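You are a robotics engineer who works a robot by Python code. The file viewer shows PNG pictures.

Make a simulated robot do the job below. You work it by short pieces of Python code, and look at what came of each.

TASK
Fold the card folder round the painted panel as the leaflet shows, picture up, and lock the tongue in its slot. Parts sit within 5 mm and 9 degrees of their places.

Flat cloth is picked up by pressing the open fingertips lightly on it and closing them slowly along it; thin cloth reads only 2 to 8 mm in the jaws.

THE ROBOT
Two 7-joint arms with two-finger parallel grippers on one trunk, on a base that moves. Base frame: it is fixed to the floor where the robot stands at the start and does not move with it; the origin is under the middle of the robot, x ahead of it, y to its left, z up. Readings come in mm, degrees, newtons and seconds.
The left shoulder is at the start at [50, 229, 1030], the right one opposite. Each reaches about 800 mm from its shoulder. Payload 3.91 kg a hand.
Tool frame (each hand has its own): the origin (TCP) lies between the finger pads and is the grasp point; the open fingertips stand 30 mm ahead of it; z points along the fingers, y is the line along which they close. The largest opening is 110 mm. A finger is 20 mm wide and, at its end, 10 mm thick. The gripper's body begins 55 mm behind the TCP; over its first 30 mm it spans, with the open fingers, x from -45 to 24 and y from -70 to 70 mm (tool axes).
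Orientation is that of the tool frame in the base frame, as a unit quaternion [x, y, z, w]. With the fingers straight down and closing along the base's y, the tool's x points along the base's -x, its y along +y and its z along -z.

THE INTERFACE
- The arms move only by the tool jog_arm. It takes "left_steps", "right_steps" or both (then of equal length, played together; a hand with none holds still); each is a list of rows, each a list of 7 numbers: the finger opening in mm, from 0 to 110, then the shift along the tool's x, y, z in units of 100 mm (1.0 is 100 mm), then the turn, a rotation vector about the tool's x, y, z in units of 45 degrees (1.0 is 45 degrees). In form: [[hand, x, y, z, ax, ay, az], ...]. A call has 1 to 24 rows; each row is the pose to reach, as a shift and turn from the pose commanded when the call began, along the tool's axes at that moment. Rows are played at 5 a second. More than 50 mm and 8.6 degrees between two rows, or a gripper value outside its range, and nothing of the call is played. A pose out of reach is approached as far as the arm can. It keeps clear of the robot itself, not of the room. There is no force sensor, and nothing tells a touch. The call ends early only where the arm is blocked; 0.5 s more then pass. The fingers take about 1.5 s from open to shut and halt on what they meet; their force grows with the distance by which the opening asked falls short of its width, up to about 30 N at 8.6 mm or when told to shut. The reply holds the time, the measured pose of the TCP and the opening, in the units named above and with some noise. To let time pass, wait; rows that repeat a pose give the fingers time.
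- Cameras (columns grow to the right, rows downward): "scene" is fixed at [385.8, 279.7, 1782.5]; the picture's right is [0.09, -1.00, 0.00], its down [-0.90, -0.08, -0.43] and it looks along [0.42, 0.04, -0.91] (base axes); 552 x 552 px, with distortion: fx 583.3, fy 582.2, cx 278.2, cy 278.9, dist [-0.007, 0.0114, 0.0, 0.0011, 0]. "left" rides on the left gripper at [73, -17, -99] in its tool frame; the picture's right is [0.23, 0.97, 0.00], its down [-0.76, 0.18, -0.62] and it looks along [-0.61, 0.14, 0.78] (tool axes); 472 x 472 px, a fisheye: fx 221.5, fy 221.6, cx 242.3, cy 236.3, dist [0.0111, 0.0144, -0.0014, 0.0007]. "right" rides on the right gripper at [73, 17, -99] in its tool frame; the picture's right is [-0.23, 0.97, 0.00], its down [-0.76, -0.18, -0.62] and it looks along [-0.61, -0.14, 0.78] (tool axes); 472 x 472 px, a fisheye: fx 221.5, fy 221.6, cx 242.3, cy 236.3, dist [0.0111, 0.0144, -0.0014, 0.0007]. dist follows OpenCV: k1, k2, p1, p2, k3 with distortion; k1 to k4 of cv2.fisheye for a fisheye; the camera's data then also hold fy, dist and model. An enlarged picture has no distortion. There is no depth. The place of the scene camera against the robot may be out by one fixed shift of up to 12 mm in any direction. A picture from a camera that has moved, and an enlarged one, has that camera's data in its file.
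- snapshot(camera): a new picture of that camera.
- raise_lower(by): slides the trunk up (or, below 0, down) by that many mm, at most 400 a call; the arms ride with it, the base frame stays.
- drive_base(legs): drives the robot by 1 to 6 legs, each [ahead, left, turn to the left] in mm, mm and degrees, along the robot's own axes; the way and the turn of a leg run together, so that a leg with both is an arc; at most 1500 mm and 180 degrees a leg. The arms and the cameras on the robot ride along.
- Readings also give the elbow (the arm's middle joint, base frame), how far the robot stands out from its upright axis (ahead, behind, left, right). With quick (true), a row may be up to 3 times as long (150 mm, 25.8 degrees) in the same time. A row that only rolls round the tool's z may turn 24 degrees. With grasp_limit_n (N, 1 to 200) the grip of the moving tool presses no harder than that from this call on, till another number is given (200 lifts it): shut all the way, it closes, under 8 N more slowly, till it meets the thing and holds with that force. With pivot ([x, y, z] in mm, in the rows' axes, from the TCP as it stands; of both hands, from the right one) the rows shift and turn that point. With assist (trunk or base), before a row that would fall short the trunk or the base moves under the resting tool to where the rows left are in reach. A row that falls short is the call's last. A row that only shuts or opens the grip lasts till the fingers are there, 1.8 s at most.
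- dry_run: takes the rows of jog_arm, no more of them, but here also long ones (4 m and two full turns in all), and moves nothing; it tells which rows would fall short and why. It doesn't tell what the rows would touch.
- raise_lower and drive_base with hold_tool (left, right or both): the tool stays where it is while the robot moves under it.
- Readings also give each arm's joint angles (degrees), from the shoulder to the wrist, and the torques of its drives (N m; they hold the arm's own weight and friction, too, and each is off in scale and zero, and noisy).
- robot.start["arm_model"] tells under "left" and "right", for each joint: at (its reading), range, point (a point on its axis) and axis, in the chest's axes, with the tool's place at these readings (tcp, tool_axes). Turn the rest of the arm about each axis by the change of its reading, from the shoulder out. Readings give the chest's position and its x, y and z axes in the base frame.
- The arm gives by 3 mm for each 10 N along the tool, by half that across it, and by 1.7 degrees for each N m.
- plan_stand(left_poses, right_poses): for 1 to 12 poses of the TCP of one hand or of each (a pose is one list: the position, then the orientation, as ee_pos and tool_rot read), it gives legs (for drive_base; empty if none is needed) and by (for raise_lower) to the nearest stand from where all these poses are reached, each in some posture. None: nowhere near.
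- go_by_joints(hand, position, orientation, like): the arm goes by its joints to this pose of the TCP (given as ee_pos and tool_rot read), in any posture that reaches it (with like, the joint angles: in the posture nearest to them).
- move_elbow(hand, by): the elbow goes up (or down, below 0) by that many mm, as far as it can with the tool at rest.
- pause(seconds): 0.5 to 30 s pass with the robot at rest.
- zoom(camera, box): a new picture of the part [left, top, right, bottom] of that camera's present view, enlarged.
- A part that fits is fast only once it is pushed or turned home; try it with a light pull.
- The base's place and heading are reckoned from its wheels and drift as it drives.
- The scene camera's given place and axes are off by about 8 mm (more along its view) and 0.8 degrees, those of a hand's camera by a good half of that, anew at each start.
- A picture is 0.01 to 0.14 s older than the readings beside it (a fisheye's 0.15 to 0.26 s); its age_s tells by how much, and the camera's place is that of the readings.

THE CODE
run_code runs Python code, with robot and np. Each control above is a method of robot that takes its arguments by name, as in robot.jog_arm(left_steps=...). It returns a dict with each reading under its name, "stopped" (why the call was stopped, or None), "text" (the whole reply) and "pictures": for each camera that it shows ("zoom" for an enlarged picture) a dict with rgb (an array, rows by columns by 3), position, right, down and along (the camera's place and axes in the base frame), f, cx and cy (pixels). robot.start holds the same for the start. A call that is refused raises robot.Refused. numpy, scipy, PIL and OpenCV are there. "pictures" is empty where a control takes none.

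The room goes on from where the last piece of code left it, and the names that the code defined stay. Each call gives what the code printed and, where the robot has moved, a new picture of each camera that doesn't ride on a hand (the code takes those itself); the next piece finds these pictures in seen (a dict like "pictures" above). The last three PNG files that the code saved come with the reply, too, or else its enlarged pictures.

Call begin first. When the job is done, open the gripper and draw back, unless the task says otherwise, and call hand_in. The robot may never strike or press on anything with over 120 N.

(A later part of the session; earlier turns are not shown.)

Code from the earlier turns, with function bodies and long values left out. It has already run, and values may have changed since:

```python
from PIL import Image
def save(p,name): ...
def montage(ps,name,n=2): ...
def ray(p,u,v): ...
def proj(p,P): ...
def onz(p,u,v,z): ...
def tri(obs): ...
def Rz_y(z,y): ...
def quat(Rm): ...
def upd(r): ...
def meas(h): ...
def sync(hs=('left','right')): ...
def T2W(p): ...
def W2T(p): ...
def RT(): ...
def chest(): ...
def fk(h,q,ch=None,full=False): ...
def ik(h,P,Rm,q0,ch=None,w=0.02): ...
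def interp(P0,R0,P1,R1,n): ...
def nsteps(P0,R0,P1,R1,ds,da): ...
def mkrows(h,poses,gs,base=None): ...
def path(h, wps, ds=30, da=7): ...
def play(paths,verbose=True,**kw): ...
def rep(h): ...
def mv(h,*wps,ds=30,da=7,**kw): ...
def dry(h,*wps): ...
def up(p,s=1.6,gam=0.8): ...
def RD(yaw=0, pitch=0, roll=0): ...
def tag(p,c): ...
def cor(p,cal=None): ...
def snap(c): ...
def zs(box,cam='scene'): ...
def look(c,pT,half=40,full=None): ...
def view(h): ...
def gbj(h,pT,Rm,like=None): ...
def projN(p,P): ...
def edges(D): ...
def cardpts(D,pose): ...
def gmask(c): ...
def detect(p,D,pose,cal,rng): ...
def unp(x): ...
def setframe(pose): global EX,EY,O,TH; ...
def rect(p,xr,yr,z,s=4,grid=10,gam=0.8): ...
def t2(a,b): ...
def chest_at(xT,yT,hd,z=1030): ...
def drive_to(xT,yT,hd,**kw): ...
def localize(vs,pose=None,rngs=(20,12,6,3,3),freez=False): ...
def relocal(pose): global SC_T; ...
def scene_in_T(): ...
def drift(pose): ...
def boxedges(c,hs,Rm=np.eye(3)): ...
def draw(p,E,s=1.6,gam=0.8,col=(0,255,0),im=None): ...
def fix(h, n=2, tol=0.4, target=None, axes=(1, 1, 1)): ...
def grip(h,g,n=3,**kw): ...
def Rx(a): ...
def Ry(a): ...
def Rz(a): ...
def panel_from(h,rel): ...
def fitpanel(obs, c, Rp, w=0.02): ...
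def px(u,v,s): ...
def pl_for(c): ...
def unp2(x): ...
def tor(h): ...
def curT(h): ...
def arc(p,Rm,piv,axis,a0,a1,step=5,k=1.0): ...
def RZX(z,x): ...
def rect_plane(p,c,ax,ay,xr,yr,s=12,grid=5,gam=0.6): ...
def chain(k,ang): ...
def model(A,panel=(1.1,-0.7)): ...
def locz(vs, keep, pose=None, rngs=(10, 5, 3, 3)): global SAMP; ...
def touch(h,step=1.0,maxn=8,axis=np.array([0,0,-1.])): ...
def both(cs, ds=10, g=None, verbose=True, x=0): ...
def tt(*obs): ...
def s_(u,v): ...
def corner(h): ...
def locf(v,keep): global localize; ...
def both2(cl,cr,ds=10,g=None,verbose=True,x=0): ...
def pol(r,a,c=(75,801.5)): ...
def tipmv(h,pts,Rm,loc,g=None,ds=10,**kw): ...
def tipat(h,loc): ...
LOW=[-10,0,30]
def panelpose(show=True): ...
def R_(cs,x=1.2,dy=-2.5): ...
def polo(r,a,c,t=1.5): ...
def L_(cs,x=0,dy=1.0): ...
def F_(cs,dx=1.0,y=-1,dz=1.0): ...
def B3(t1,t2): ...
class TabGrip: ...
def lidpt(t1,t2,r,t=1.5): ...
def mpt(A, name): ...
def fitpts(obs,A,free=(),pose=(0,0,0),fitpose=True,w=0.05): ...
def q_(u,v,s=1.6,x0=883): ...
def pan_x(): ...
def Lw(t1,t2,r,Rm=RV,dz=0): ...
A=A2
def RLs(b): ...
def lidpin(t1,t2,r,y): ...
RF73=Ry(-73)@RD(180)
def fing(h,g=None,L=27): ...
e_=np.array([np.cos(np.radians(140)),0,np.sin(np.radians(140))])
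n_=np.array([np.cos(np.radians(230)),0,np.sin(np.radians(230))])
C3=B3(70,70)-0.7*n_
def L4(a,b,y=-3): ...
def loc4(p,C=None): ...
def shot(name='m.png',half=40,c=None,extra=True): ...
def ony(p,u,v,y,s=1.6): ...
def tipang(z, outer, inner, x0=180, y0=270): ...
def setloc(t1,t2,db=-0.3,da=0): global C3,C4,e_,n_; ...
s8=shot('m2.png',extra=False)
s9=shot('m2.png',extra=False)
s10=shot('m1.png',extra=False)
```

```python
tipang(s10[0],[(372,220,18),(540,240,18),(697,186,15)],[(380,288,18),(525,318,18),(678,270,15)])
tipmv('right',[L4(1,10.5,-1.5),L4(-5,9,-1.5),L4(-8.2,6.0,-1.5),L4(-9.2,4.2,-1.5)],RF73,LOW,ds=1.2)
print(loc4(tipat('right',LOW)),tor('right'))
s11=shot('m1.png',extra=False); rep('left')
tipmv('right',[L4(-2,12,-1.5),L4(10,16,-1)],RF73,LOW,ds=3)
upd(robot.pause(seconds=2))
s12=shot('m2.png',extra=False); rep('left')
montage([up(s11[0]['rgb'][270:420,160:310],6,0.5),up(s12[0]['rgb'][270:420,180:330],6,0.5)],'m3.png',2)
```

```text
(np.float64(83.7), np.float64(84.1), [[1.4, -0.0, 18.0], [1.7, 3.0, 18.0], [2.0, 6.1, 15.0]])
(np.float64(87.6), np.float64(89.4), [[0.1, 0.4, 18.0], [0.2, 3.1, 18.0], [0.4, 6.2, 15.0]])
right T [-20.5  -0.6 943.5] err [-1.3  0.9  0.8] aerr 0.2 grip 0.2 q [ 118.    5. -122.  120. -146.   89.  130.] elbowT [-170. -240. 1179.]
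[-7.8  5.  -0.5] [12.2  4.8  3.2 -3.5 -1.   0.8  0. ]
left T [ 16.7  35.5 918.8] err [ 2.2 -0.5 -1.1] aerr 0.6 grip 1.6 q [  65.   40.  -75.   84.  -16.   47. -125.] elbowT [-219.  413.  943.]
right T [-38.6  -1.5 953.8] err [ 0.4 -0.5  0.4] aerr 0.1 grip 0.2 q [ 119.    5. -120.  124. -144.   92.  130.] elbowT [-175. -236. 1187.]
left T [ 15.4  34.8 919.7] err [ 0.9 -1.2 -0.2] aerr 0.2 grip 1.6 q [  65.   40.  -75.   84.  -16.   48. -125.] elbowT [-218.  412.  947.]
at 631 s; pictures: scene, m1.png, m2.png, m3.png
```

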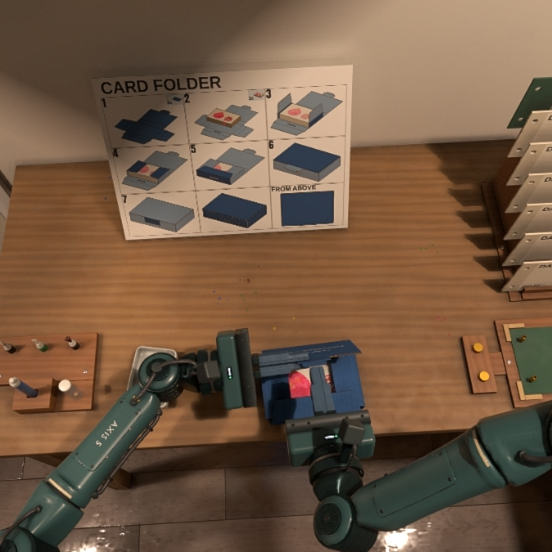

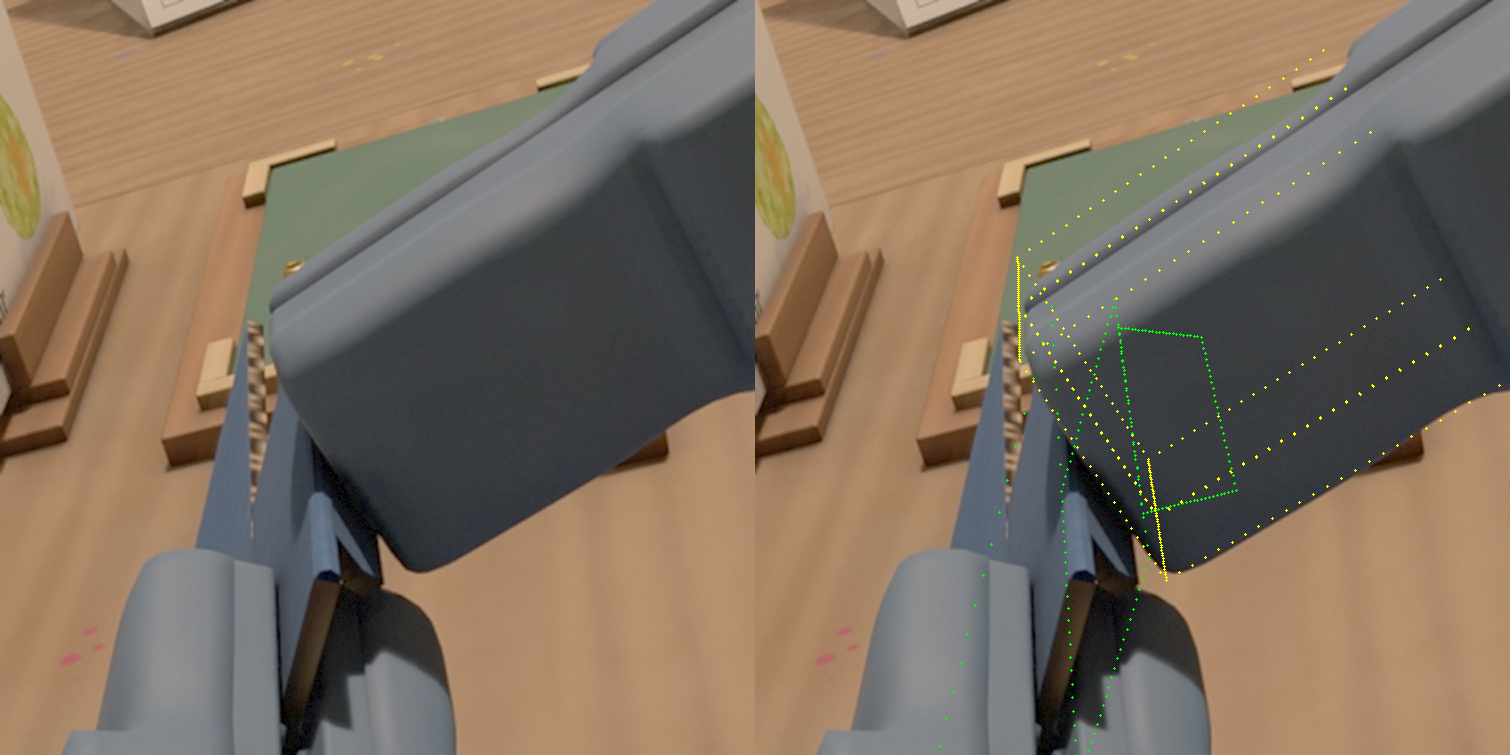

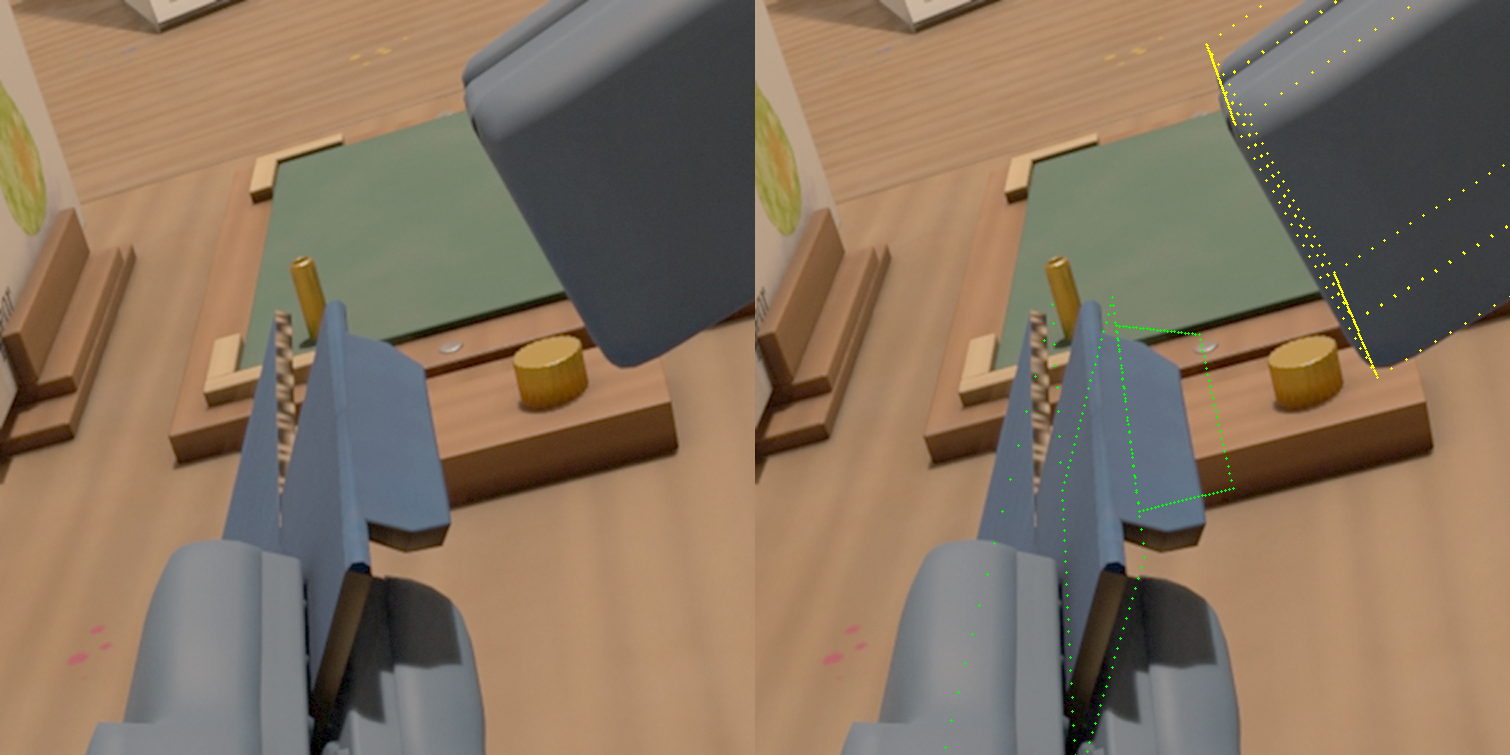

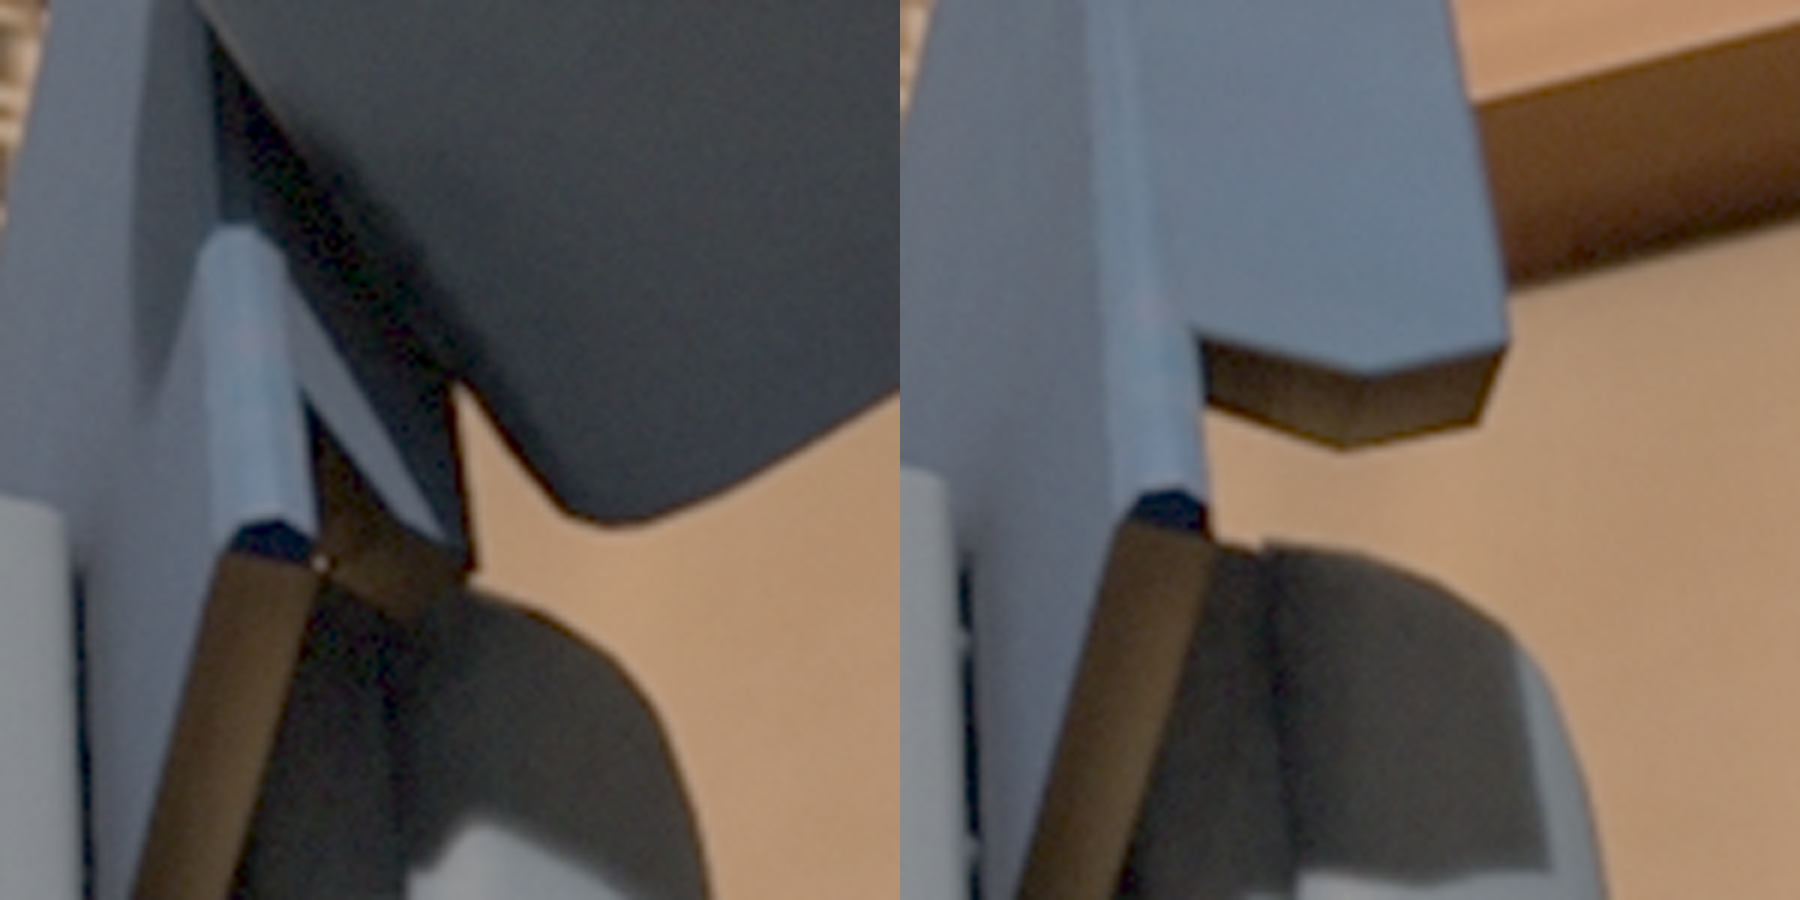

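```python
tipang(s12[0],[(1197-900,335,18),(1365-900,373,18),(1508-900,342,15)],[(1205-900,402,18),(1345-900,450,18),(1478-900,424,15)])
tipmv('right',[L4(22,14,-1)],RF73,LOW,ds=6)
grip('left',7,n=4)
mv('left',(lidpin(60,60,72,38),RLs(120),7),ds=6)
grip('left',0,n=4,grasp_limit_n=25)
A['B']=[60,60,0,93]
def L3(a,b,y=-1): return C3+a*e_+b*n_+[0,y,0]
tipmv('right',[L3(32,-12),L3(14,-16)],RF73,LOW,ds=6)
print(loc4(tipat('right',LOW),C3))
s13=shot('m1.png',half=55,c=C3+5*n_); rep('left')
```

```text
(np.float64(91.3), np.float64(90.5), [[-1.0, -0.6, 18.0], [-1.0, 2.6, 18.0], [-1.1, 5.6, 15.0]])
(np.float64(96.3), np.float64(97.0), [[-2.2, -0.2, 18.0], [-2.6, 2.6, 18.0], [-2.9, 5.5, 15.0]])
right T [-43.6  -1.4 965.8] err [-0.3 -0.4  1. ] aerr 0.1 grip 0.2 q [ 121.    5. -119.  124. -142.   92.  129.] elbowT [-179. -238. 1198.]
left T [ 15.4  34.7 919.7] err [ 0.9 -1.3 -0.2] aerr 0.2 grip 7.1 q [  65.   40.  -75.   84.  -16.   48. -125.] elbowT [-218.  412.  947.]
left T [ 33.7  37.9 892.3] err [ 2.7 -0.1  1. ] aerr 0.2 grip 7.1 q [  63.   37.  -74.   76.  -16.   52. -128.] elbowT [-215.  398.  931.]
left T [ 33.6  37.8 892.2] err [ 2.6 -0.2  0.9] aerr 0.1 grip 1.3 q [  63.   37.  -74.   76.  -16.   52. -128.] elbowT [-215.  398.  931.]
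right T [ -4.3  -0.5 958.2] err [-0.1  0.5  1.2] aerr 0.1 grip 0.2 q [ 118.    6. -121.  118. -146.   86.  126.] elbowT [-174. -249. 1186.]
[ 15.1 -16.5  -0.5]
left T [ 33.7  37.8 892.2] err [ 2.7 -0.2  0.9] aerr 0.1 grip 1.3 q [  63.   37.  -74.   76.  -16.   52. -128.] elbowT [-215.  398.  931.]
at 639 s; pictures: scene, m1.png
```

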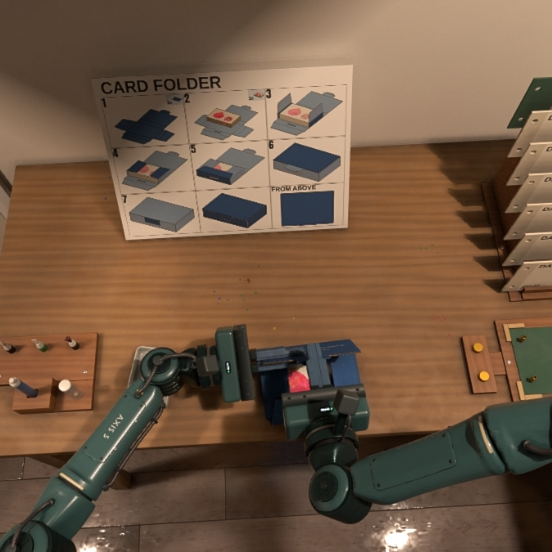

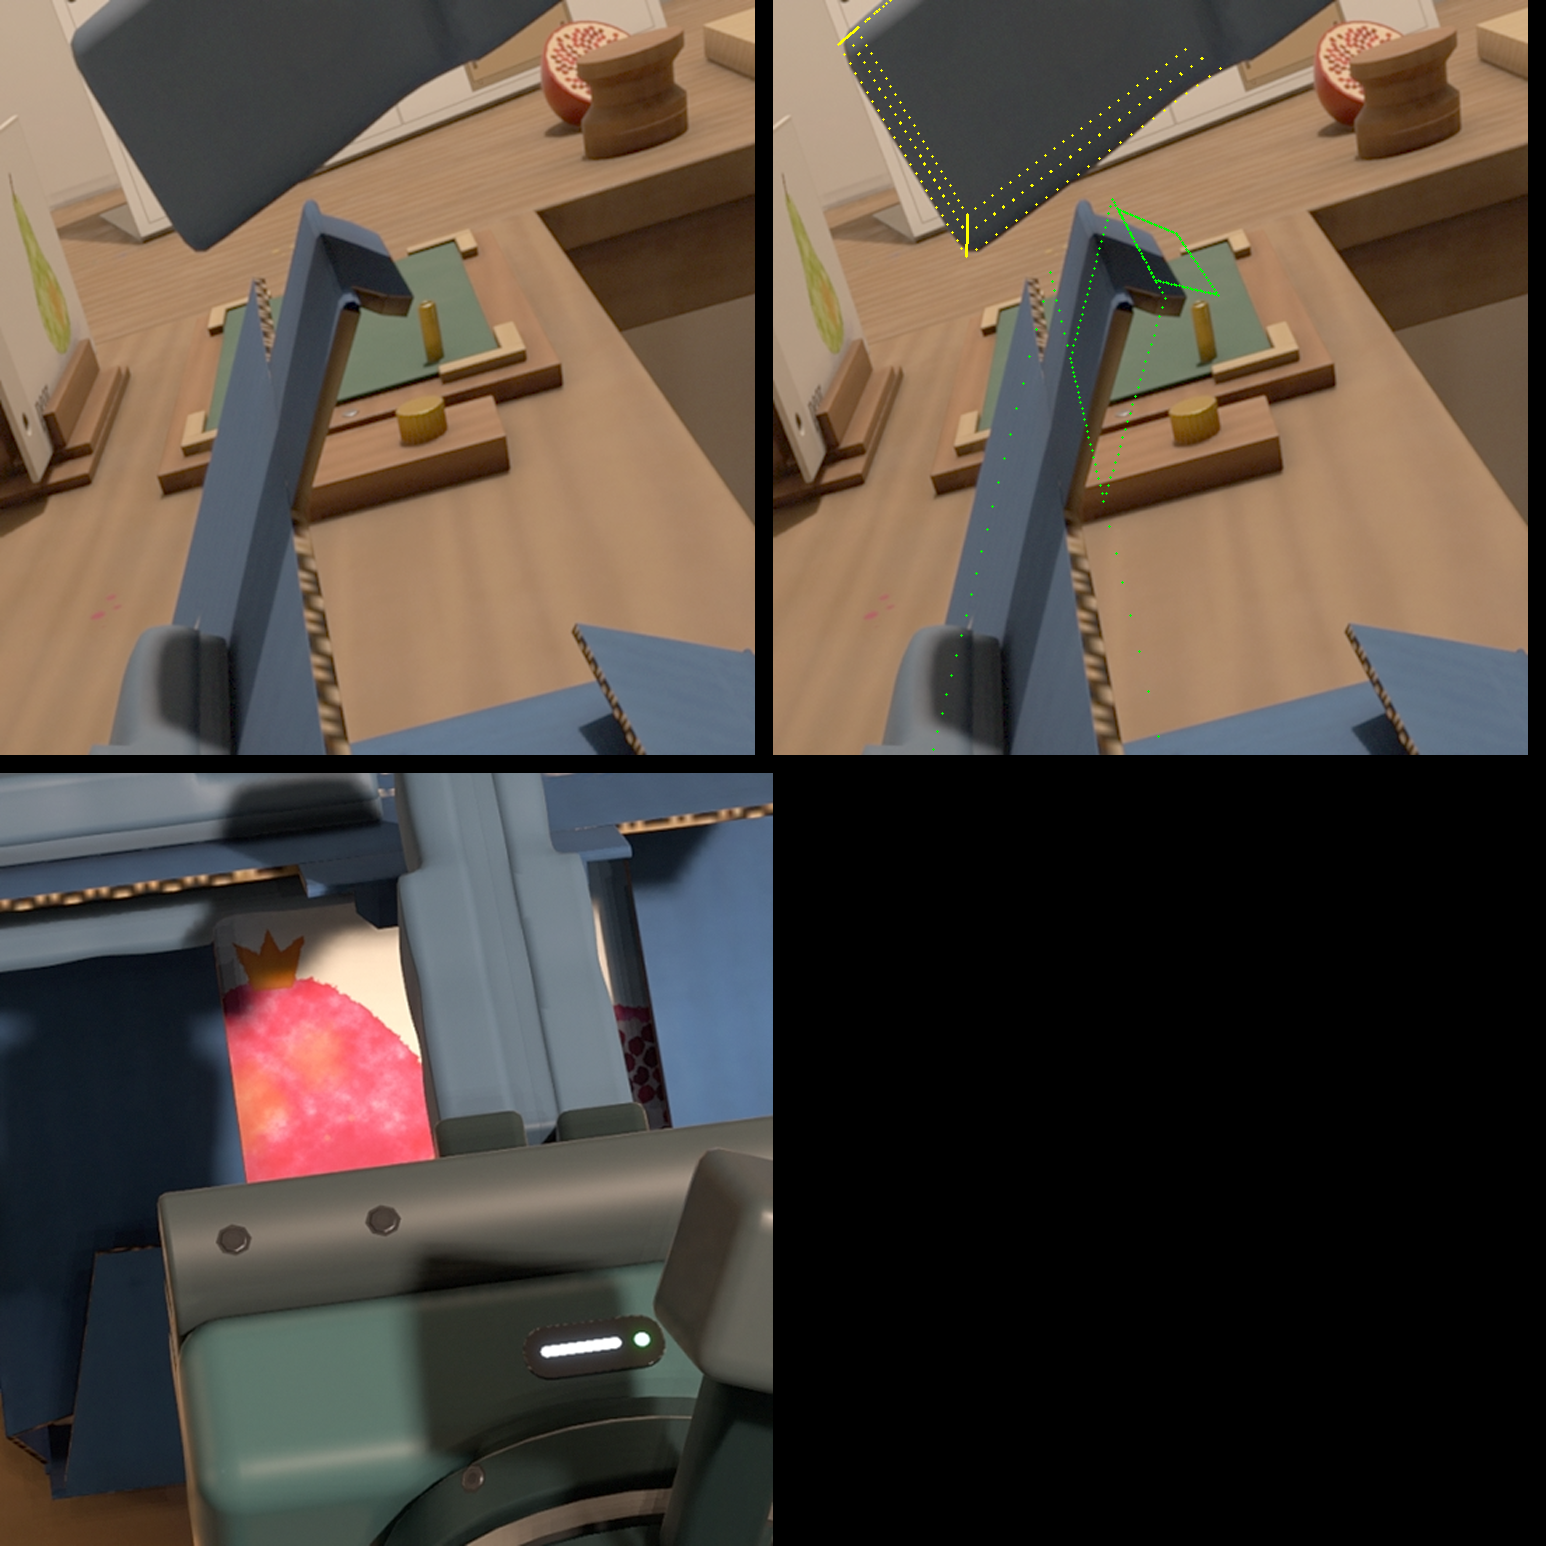

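```python
pr_=ony(s13[0],300,517,25); pe_=ony(s13[0],352,311,25)
print(loc4(pr_,C3),loc4(pe_,C3))
C3=pr_*[1,0,1]; C4=C3+18.3*e_   # mid-plane hinge
def arcL(angs,r=12): return [L3(r*np.cos(np.radians(a)),r*np.sin(np.radians(a))) for a in angs]
tipmv('right',arcL([-20,0,20,40,60]),RF73,LOW,ds=3)
print(loc4(tipat('right',LOW),C3),tor('right'))
s14=shot('m1.png',half=55,c=C3+5*n_,extra=False)
tipmv('right',arcL([75,90,102]),RF73,LOW,ds=2.5)
print(loc4(tipat('right',LOW),C3),tor('right'))
s15=shot('m2.png',half=55,c=C3+5*n_,extra=False); rep('left')
```

```text
[-2.2 -2.1 25. ] [16.5 -2.7 25. ]
right T [-19.2  -1.2 937.6] err [ 0.9 -0.2  1.6] aerr 0.2 grip 0.2 q [ 117.    4. -123.  120. -147.   89.  130.] elbowT [-167. -237. 1175.]
[ 6.9  8.8 -1.2] [10.2  2.4  3.  -0.9 -0.2  0.2  0.1]
right T [-16.8  -0.9 929.7] err [0.2 0.1 1.7] aerr 0.2 grip 0.2 q [ 116.    4. -124.  119. -148.   89.  131.] elbowT [-162. -236. 1171.]
[-1.2 10.7 -0.8] [11.1  3.5  3.2 -1.6 -0.5  0.3 -0. ]
left T [ 33.4  38.3 890.7] err [ 2.4  0.3 -0.6] aerr 0.2 grip 1.3 q [  63.   37.  -74.   76.  -16.   52. -128.] elbowT [-213.  402.  930.]
at 644 s; pictures: scene, m1.png, m2.png
```

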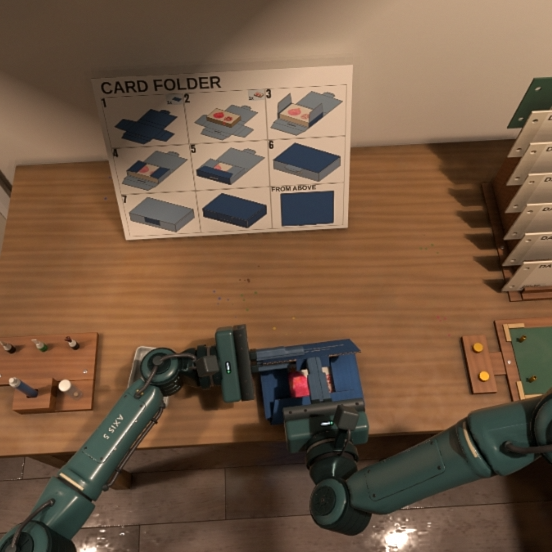

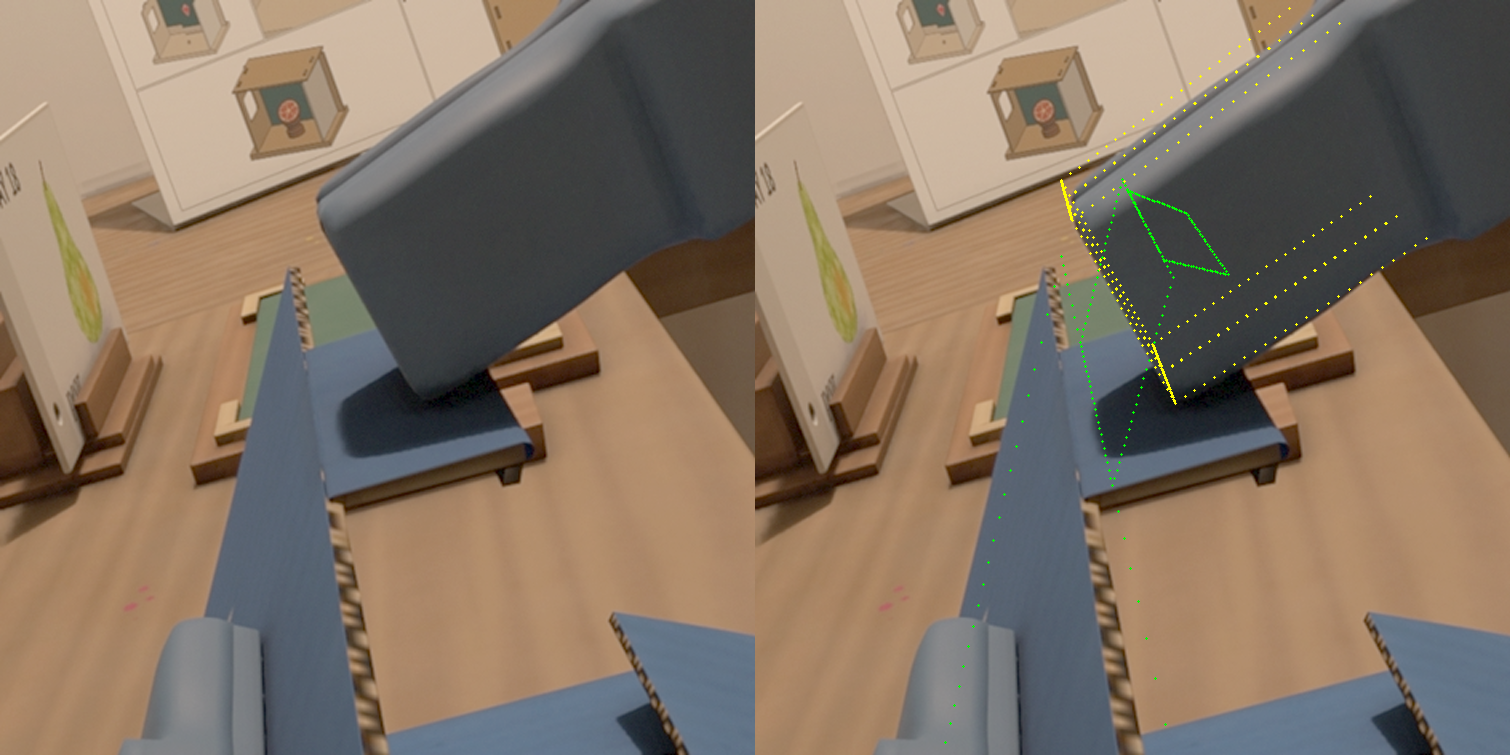

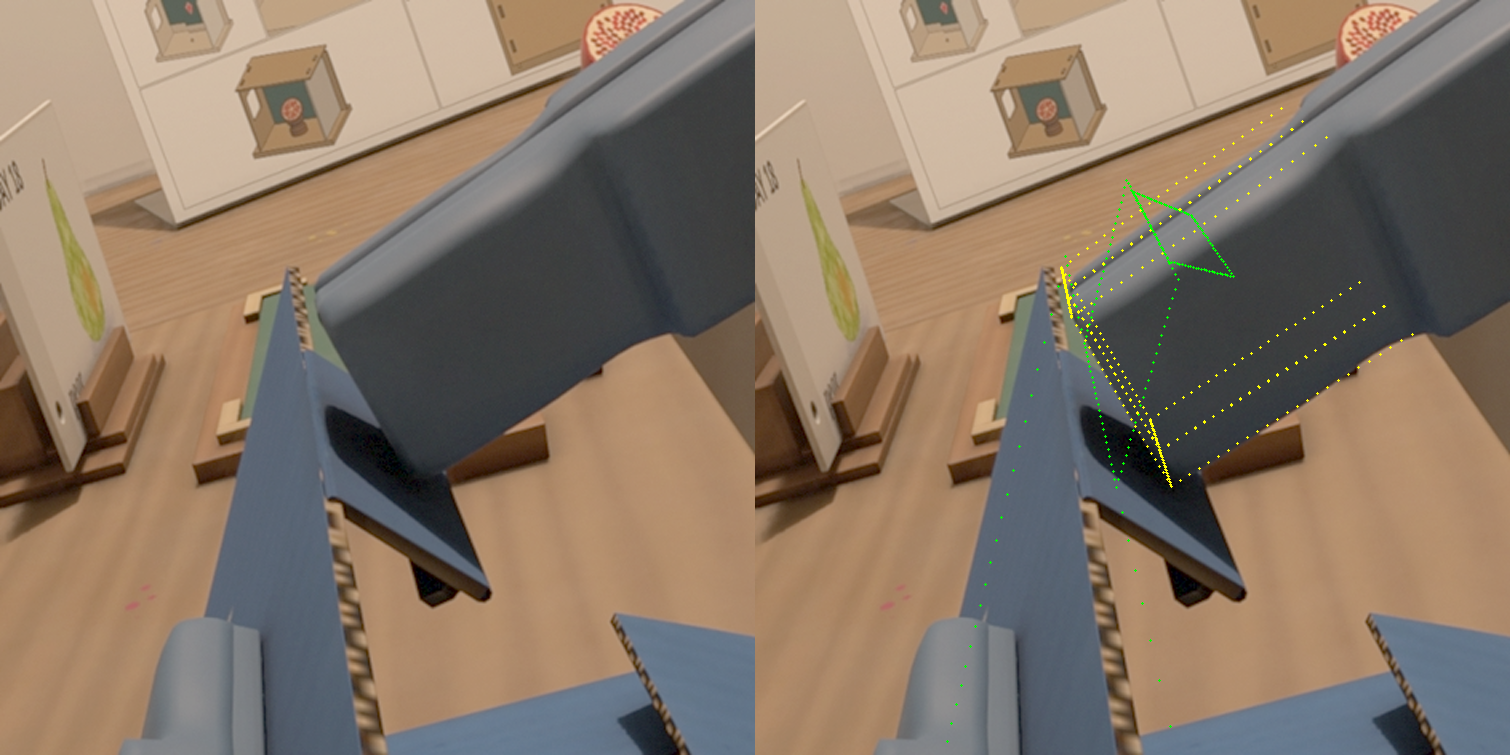

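```python
def tabang(z,p0,p1):
    d=ony(z,*p1,25)-ony(z,*p0,25); print('tab',np.degrees(np.arctan2(d@n_,d@e_)).round(1),np.linalg.norm(d).round(1))
tabang(s15[0],(345,503),(484,586))
tipmv('right',arcL([85,70,50],13),RF73,LOW,ds=3)
upd(robot.pause(seconds=2))
s16=shot('m2.png',half=55,c=C3+5*n_,extra=False); rep('left')
```

```text
tab 107.4 16.5
right T [-20.5  -2.4 938.7] err [ 0.4 -1.4  0.4] aerr 0.1 grip 0.2 q [ 117.    5. -123.  120. -147.   89.  130.] elbowT [-169. -241. 1178.]
left T [ 33.2  38.2 890.9] err [ 2.2  0.2 -0.4] aerr 0.2 grip 1.3 q [  63.   37.  -74.   76.  -16.   52. -128.] elbowT [-213.  402.  930.]
at 648 s; pictures: scene, m2.png
```

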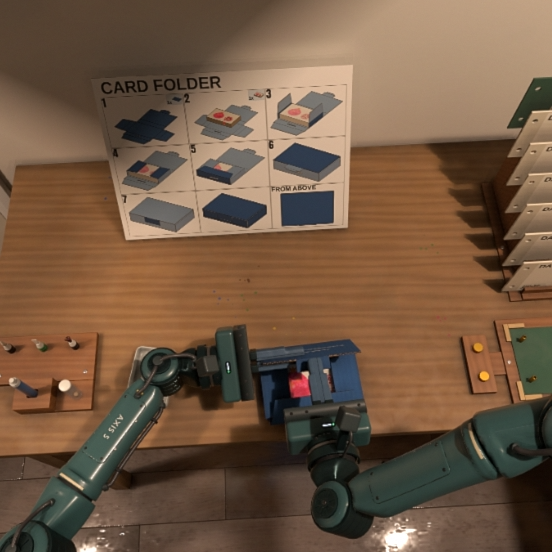

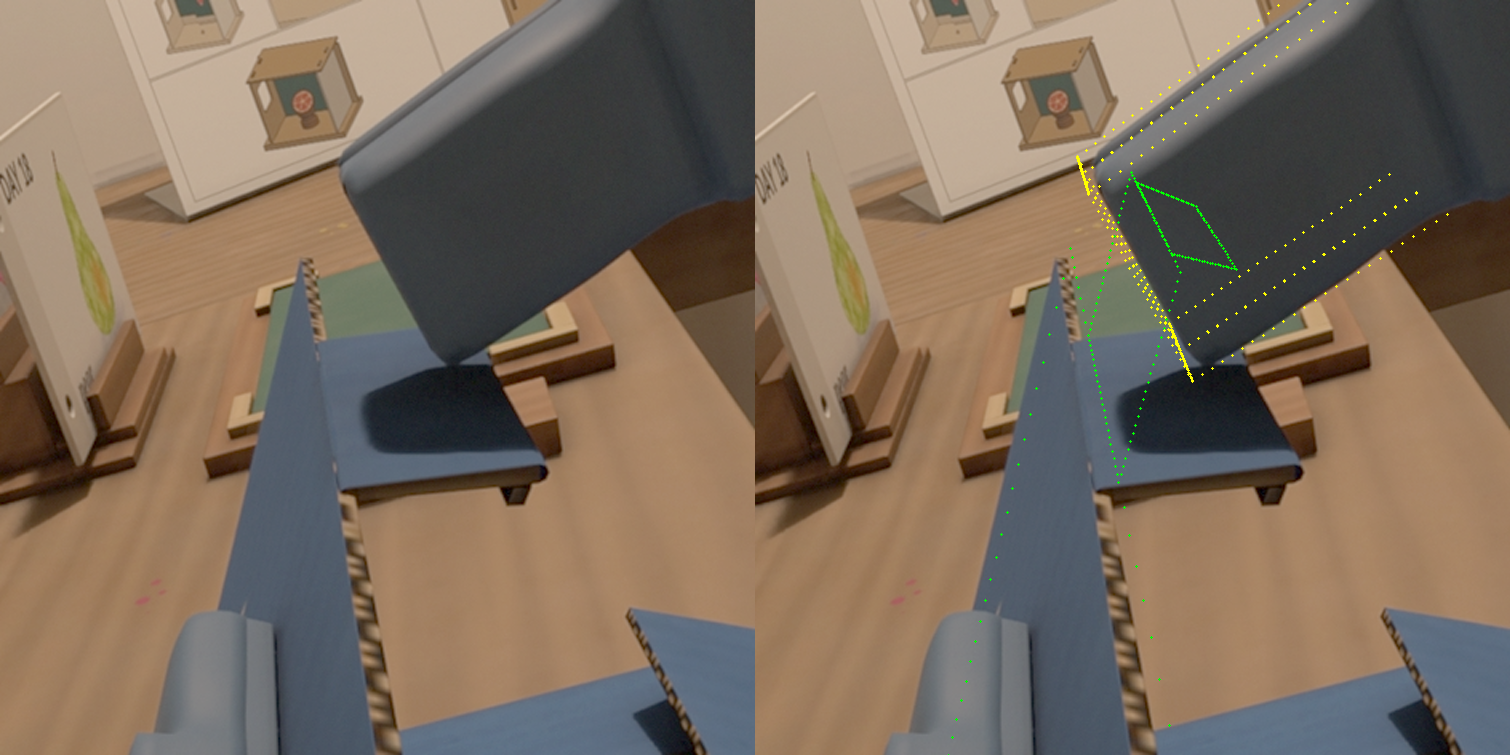

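```python
tabang(s16[0],(345,489),(538,464))
tipmv('right',arcL([70,85,100,110,117],12),RF73,LOW,ds=2.5)
print(loc4(tipat('right',LOW),C3),tor('right'))
s17=shot('m1.png',half=55,c=C3+5*n_,extra=False); rep('left')
```

```text
tab 69.3 17.8
right T [-13.4  -2.6 926.6] err [ 1.2 -1.6  0.6] aerr 0.2 grip 0.2 q [ 116.    4. -124.  119. -148.   88.  131.] elbowT [-161. -234. 1168.]
[-5.5  9.3 -2.5] [10.8  3.2  2.9 -1.5 -0.3  0.3  0. ]
left T [ 33.3  38.3 890.5] err [ 2.3  0.3 -0.8] aerr 0.2 grip 1.3 q [  63.   37.  -74.   76.  -16.   52. -128.] elbowT [-210.  398.  930.]
at 651 s; pictures: scene, m1.png
```

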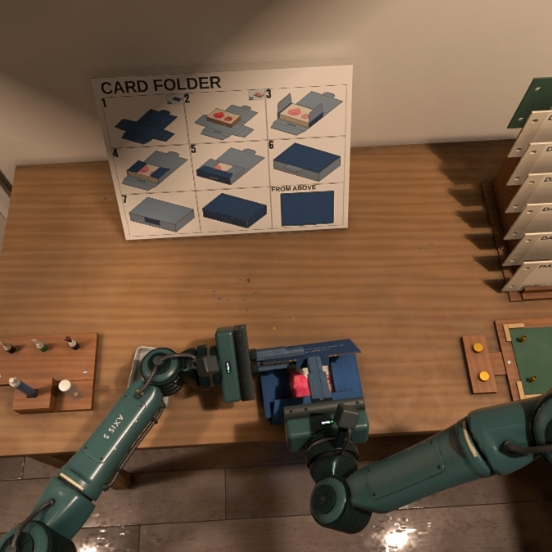

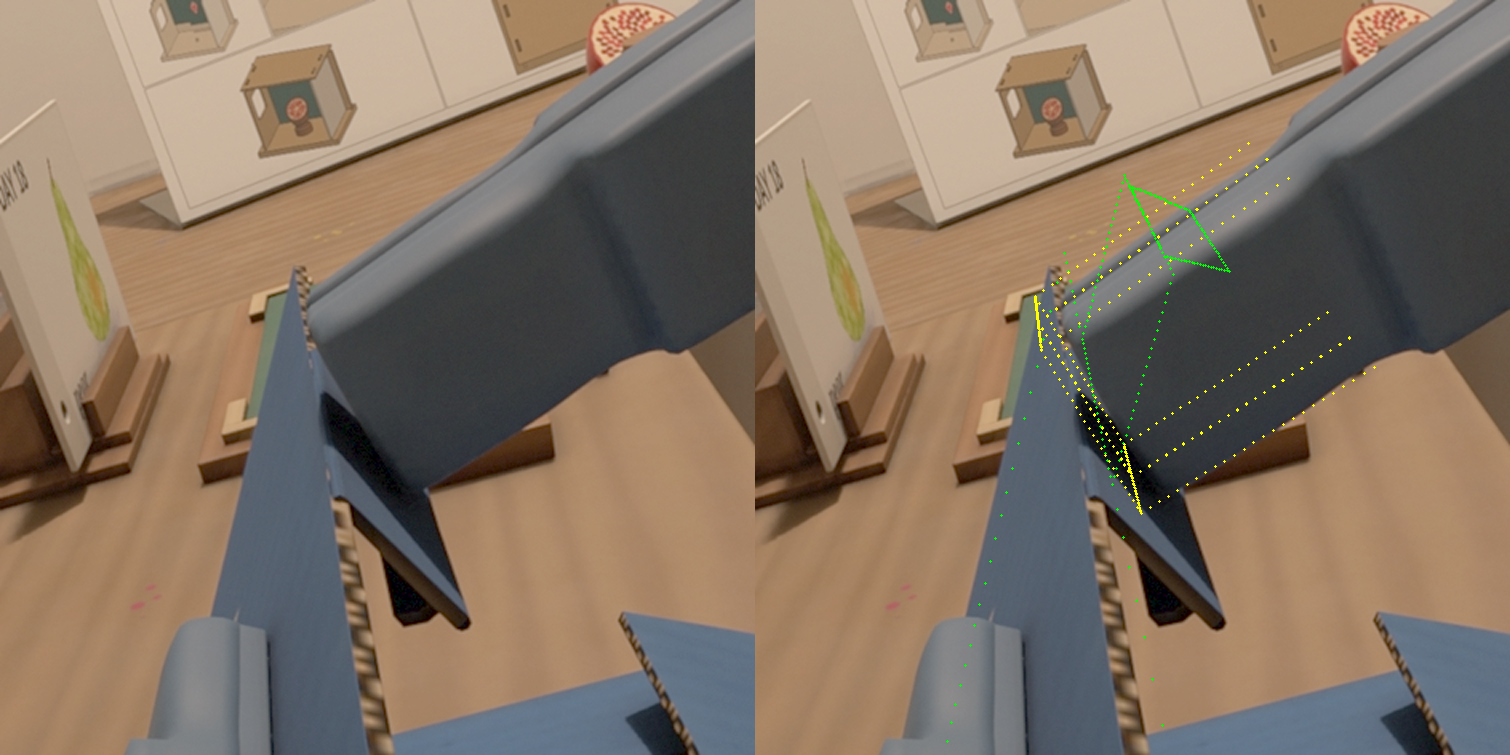

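```python
tabang(s17[0],(350,504),(466,612))
tipmv('right',arcL([100,85,70,50],14),RF73,LOW,ds=3)
upd(robot.pause(seconds=3))
s18=shot('m2.png',half=55,c=C3+5*n_,extra=False); rep('left')
```

```text
tab 119.0 16.3
right T [-22.   -1.1 940.2] err [-0.1 -0.1  1.7] aerr 0.1 grip 0.2 q [ 117.    5. -123.  120. -147.   89.  130.] elbowT [-171. -239. 1178.]
left T [ 33.2  38.2 890.9] err [ 2.2  0.2 -0.4] aerr 0.2 grip 1.3 q [  63.   37.  -74.   76.  -16.   52. -128.] elbowT [-211.  398.  931.]
at 656 s; pictures: scene, m2.png
```

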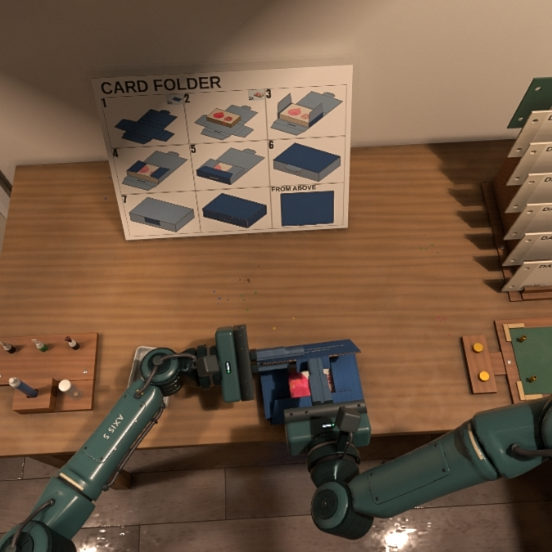

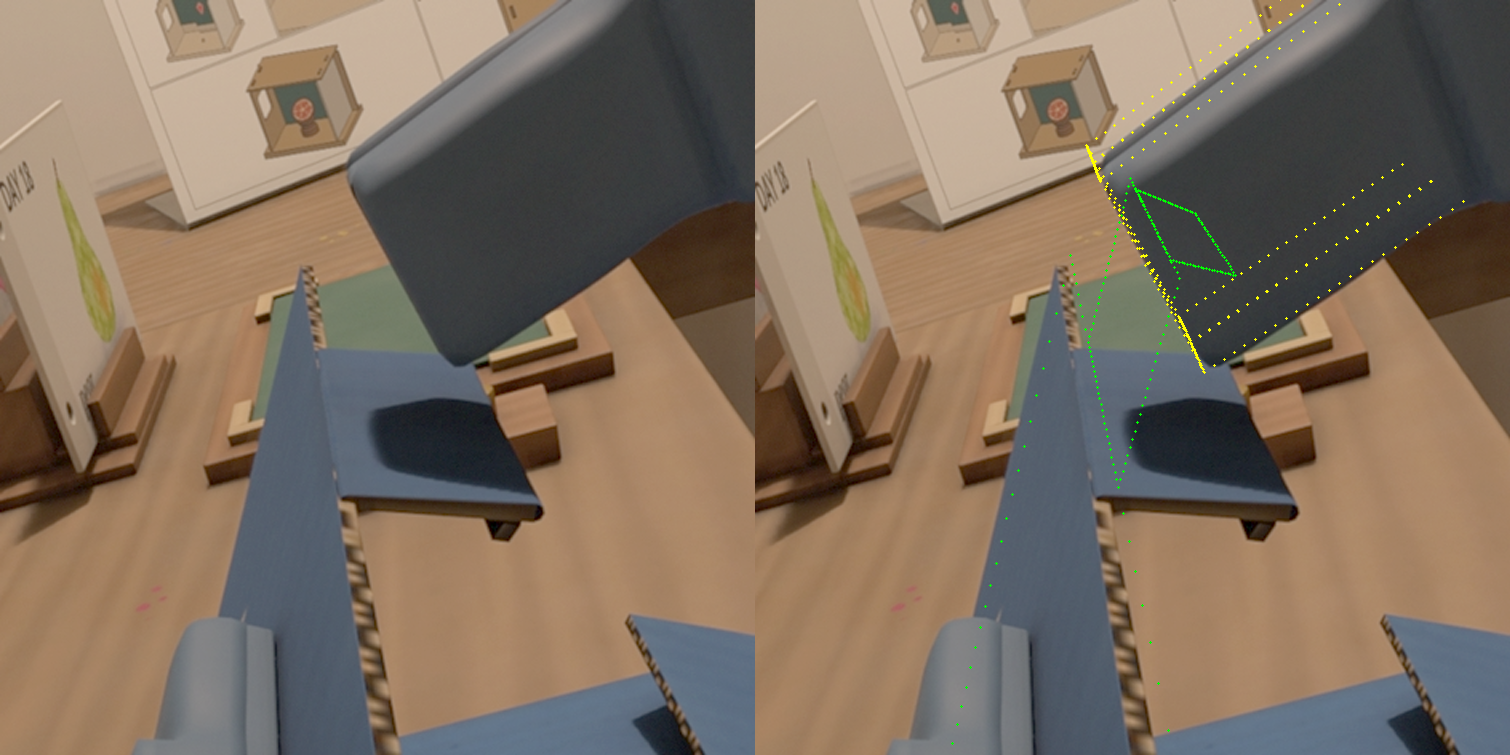

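```python
tabang(s18[0],(346,496),(535,505))
tipmv('right',arcL([75,90,105,115,122.5],12),RF73,LOW,ds=2.5)
s19=shot('m1.png',half=55,c=C3+5*n_,extra=False)
tipmv('right',arcL([100,85,70,50],15),RF73,LOW,ds=3)
upd(robot.pause(seconds=2))
s20=shot('m2.png',half=55,c=C3+5*n_,extra=False); rep('left')
```

```text
tab 79.6 17.8
right T [-13.2  -0.3 927. ] err [0.4 0.7 1.6] aerr 0.2 grip 0.2 q [ 115.    4. -124.  118. -149.   89.  130.] elbowT [-165. -234. 1165.]
right T [-22.1  -1.6 938.8] err [ 0.8 -0.6  0.2] aerr 0.2 grip 0.2 q [ 117.    5. -123.  120. -146.   89.  130.] elbowT [-164. -240. 1178.]
left T [ 33.2  38.2 890.8] err [ 2.2  0.2 -0.5] aerr 0.2 grip 1.3 q [  63.   37.  -74.   76.  -16.   52. -128.] elbowT [-211.  396.  930.]
at 663 s; pictures: scene, m1.png, m2.png
```

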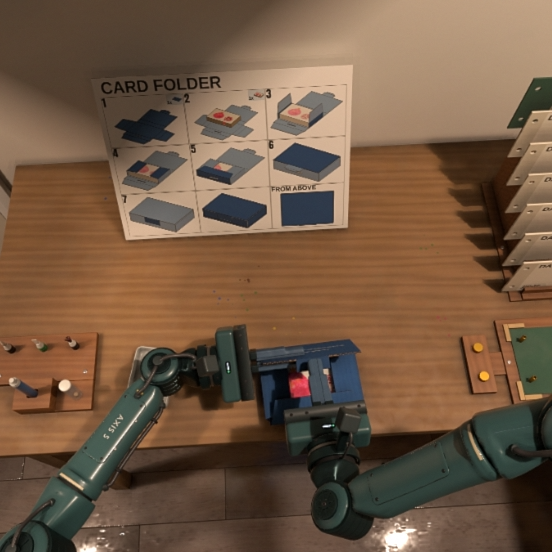

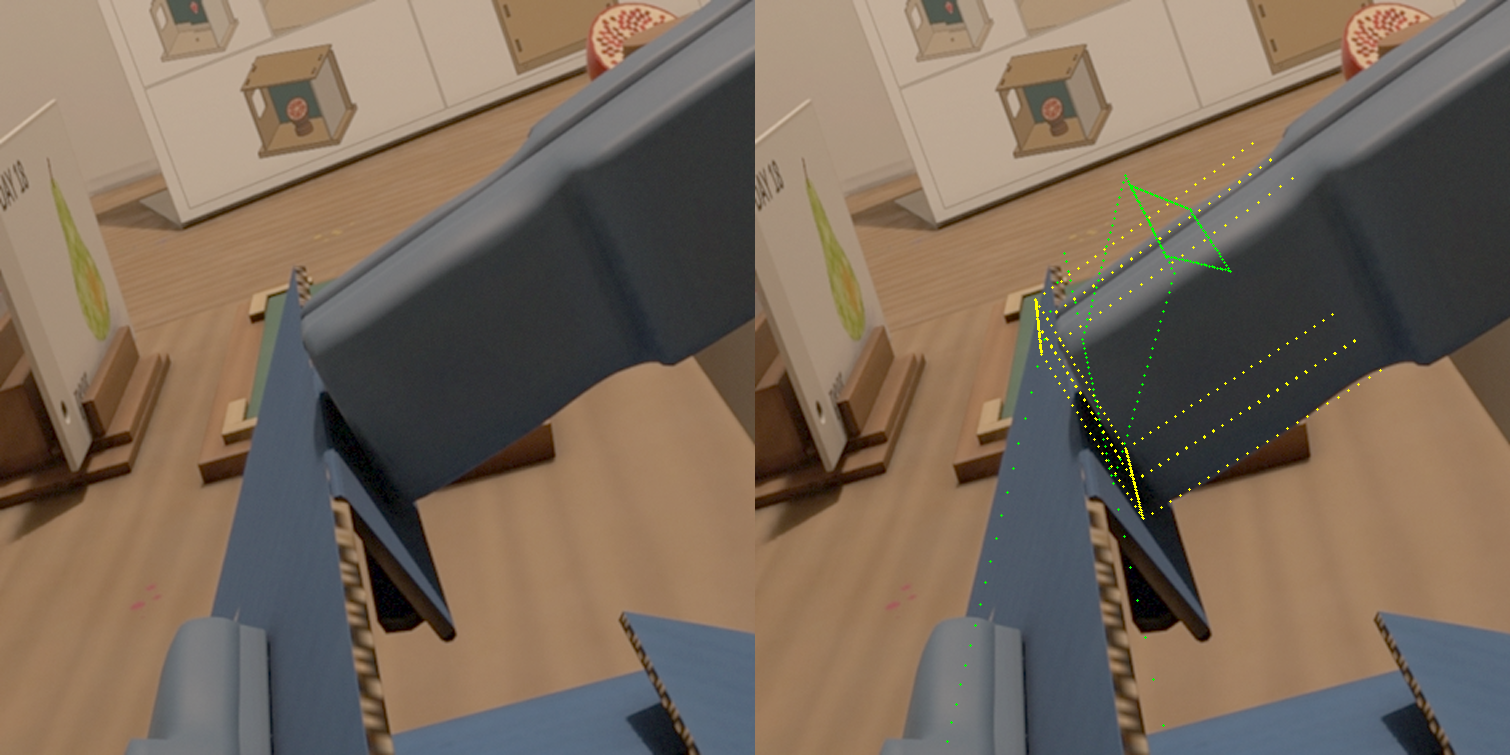

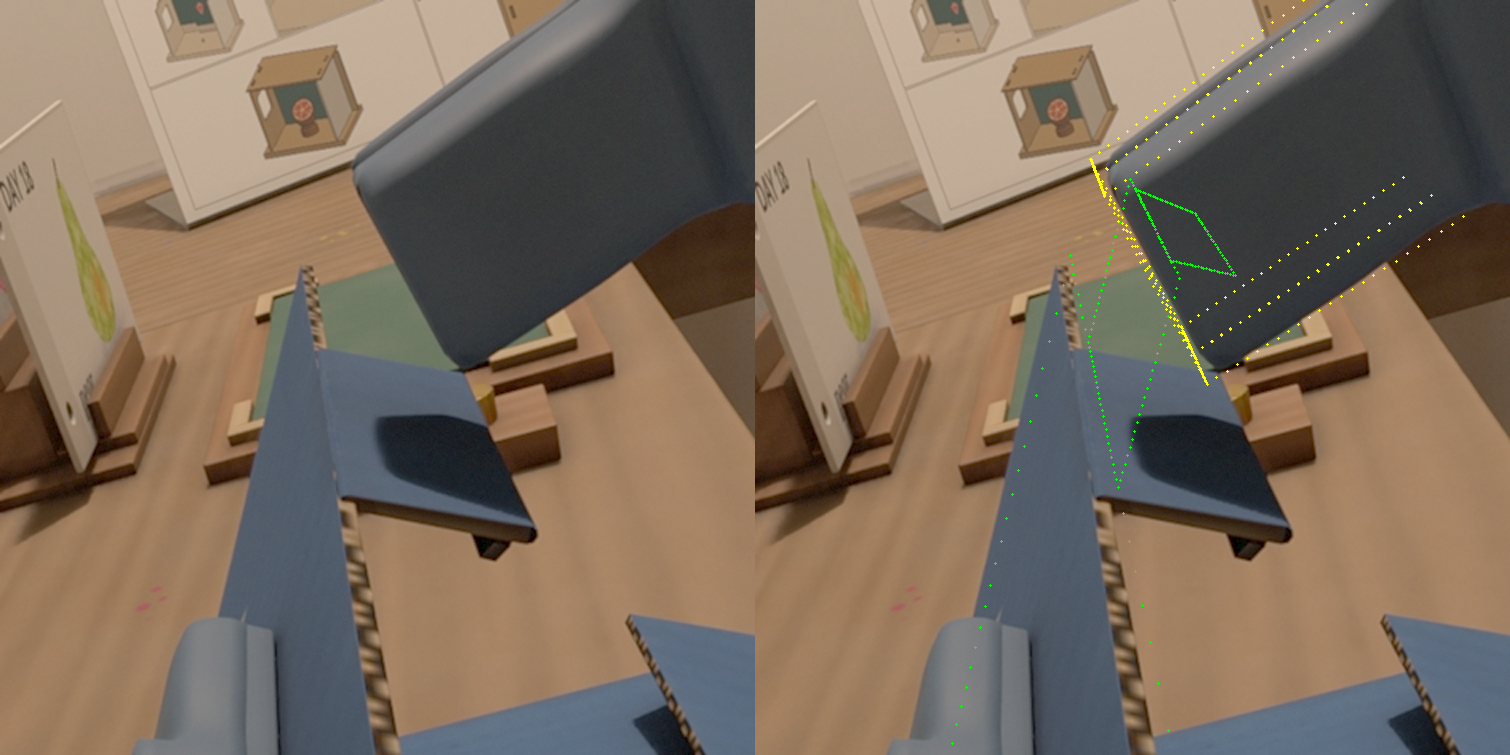

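```python
tabang(s20[0],(346,496),(531,527))
mv('right',((-60,-1,945),RF73,0),((-85,-1,915),RF73,0),ds=15)
mv('left',*[(lidpin(t,t,72,38),RLs(2*t),0) for t in (62,64,66)],ds=8,da=3)
for g in (8,14,20,26,31): grip('left',g,n=2,verbose=False)
mv('left',(lidpin(66,66,72,90),RLs(132),31),(lidpin(66,66,85,118),RLs(132),31),(lidpin(66,66,85,130)+[0,0,50],RLs(132),31),ds=15)
A['B']=[70,70,86,93]
pl=view('left'); pr=snap('right'); zz=zs([235,320,395,480]); zl=look('left',[-25,0,880],60)
montage([draw(zl,model(A,None)),draw(pr,model(A,None)),draw(zz,model(A,None),1.4),draw(pl,model(A,None))],'m.png',2)
```

```text
tab 86.4 18.0
right T [-83.8  -1.8 916.3] err [ 1.2 -0.8  1.3] aerr 0.1 grip 0.2 q [ 114.   -1. -122.  128. -145.  101.  138.] elbowT [-163. -208. 1163.]
left T [ 18.1  37.4 884.2] err [ 2.3 -0.6  0.1] aerr 0.2 grip 1.3 q [  60.   38.  -72.   80.  -18.   50. -139.] elbowT [-226.  405.  923.]
left T [  8.6 131.4 943.9] err [1.5 1.4 0.1] aerr 0.2 grip 30.7 q [  63.   52.  -69.   86.  -16.   59. -134.] elbowT [-256.  458.  958.]
at 674 s; pictures: scene, m.png
```

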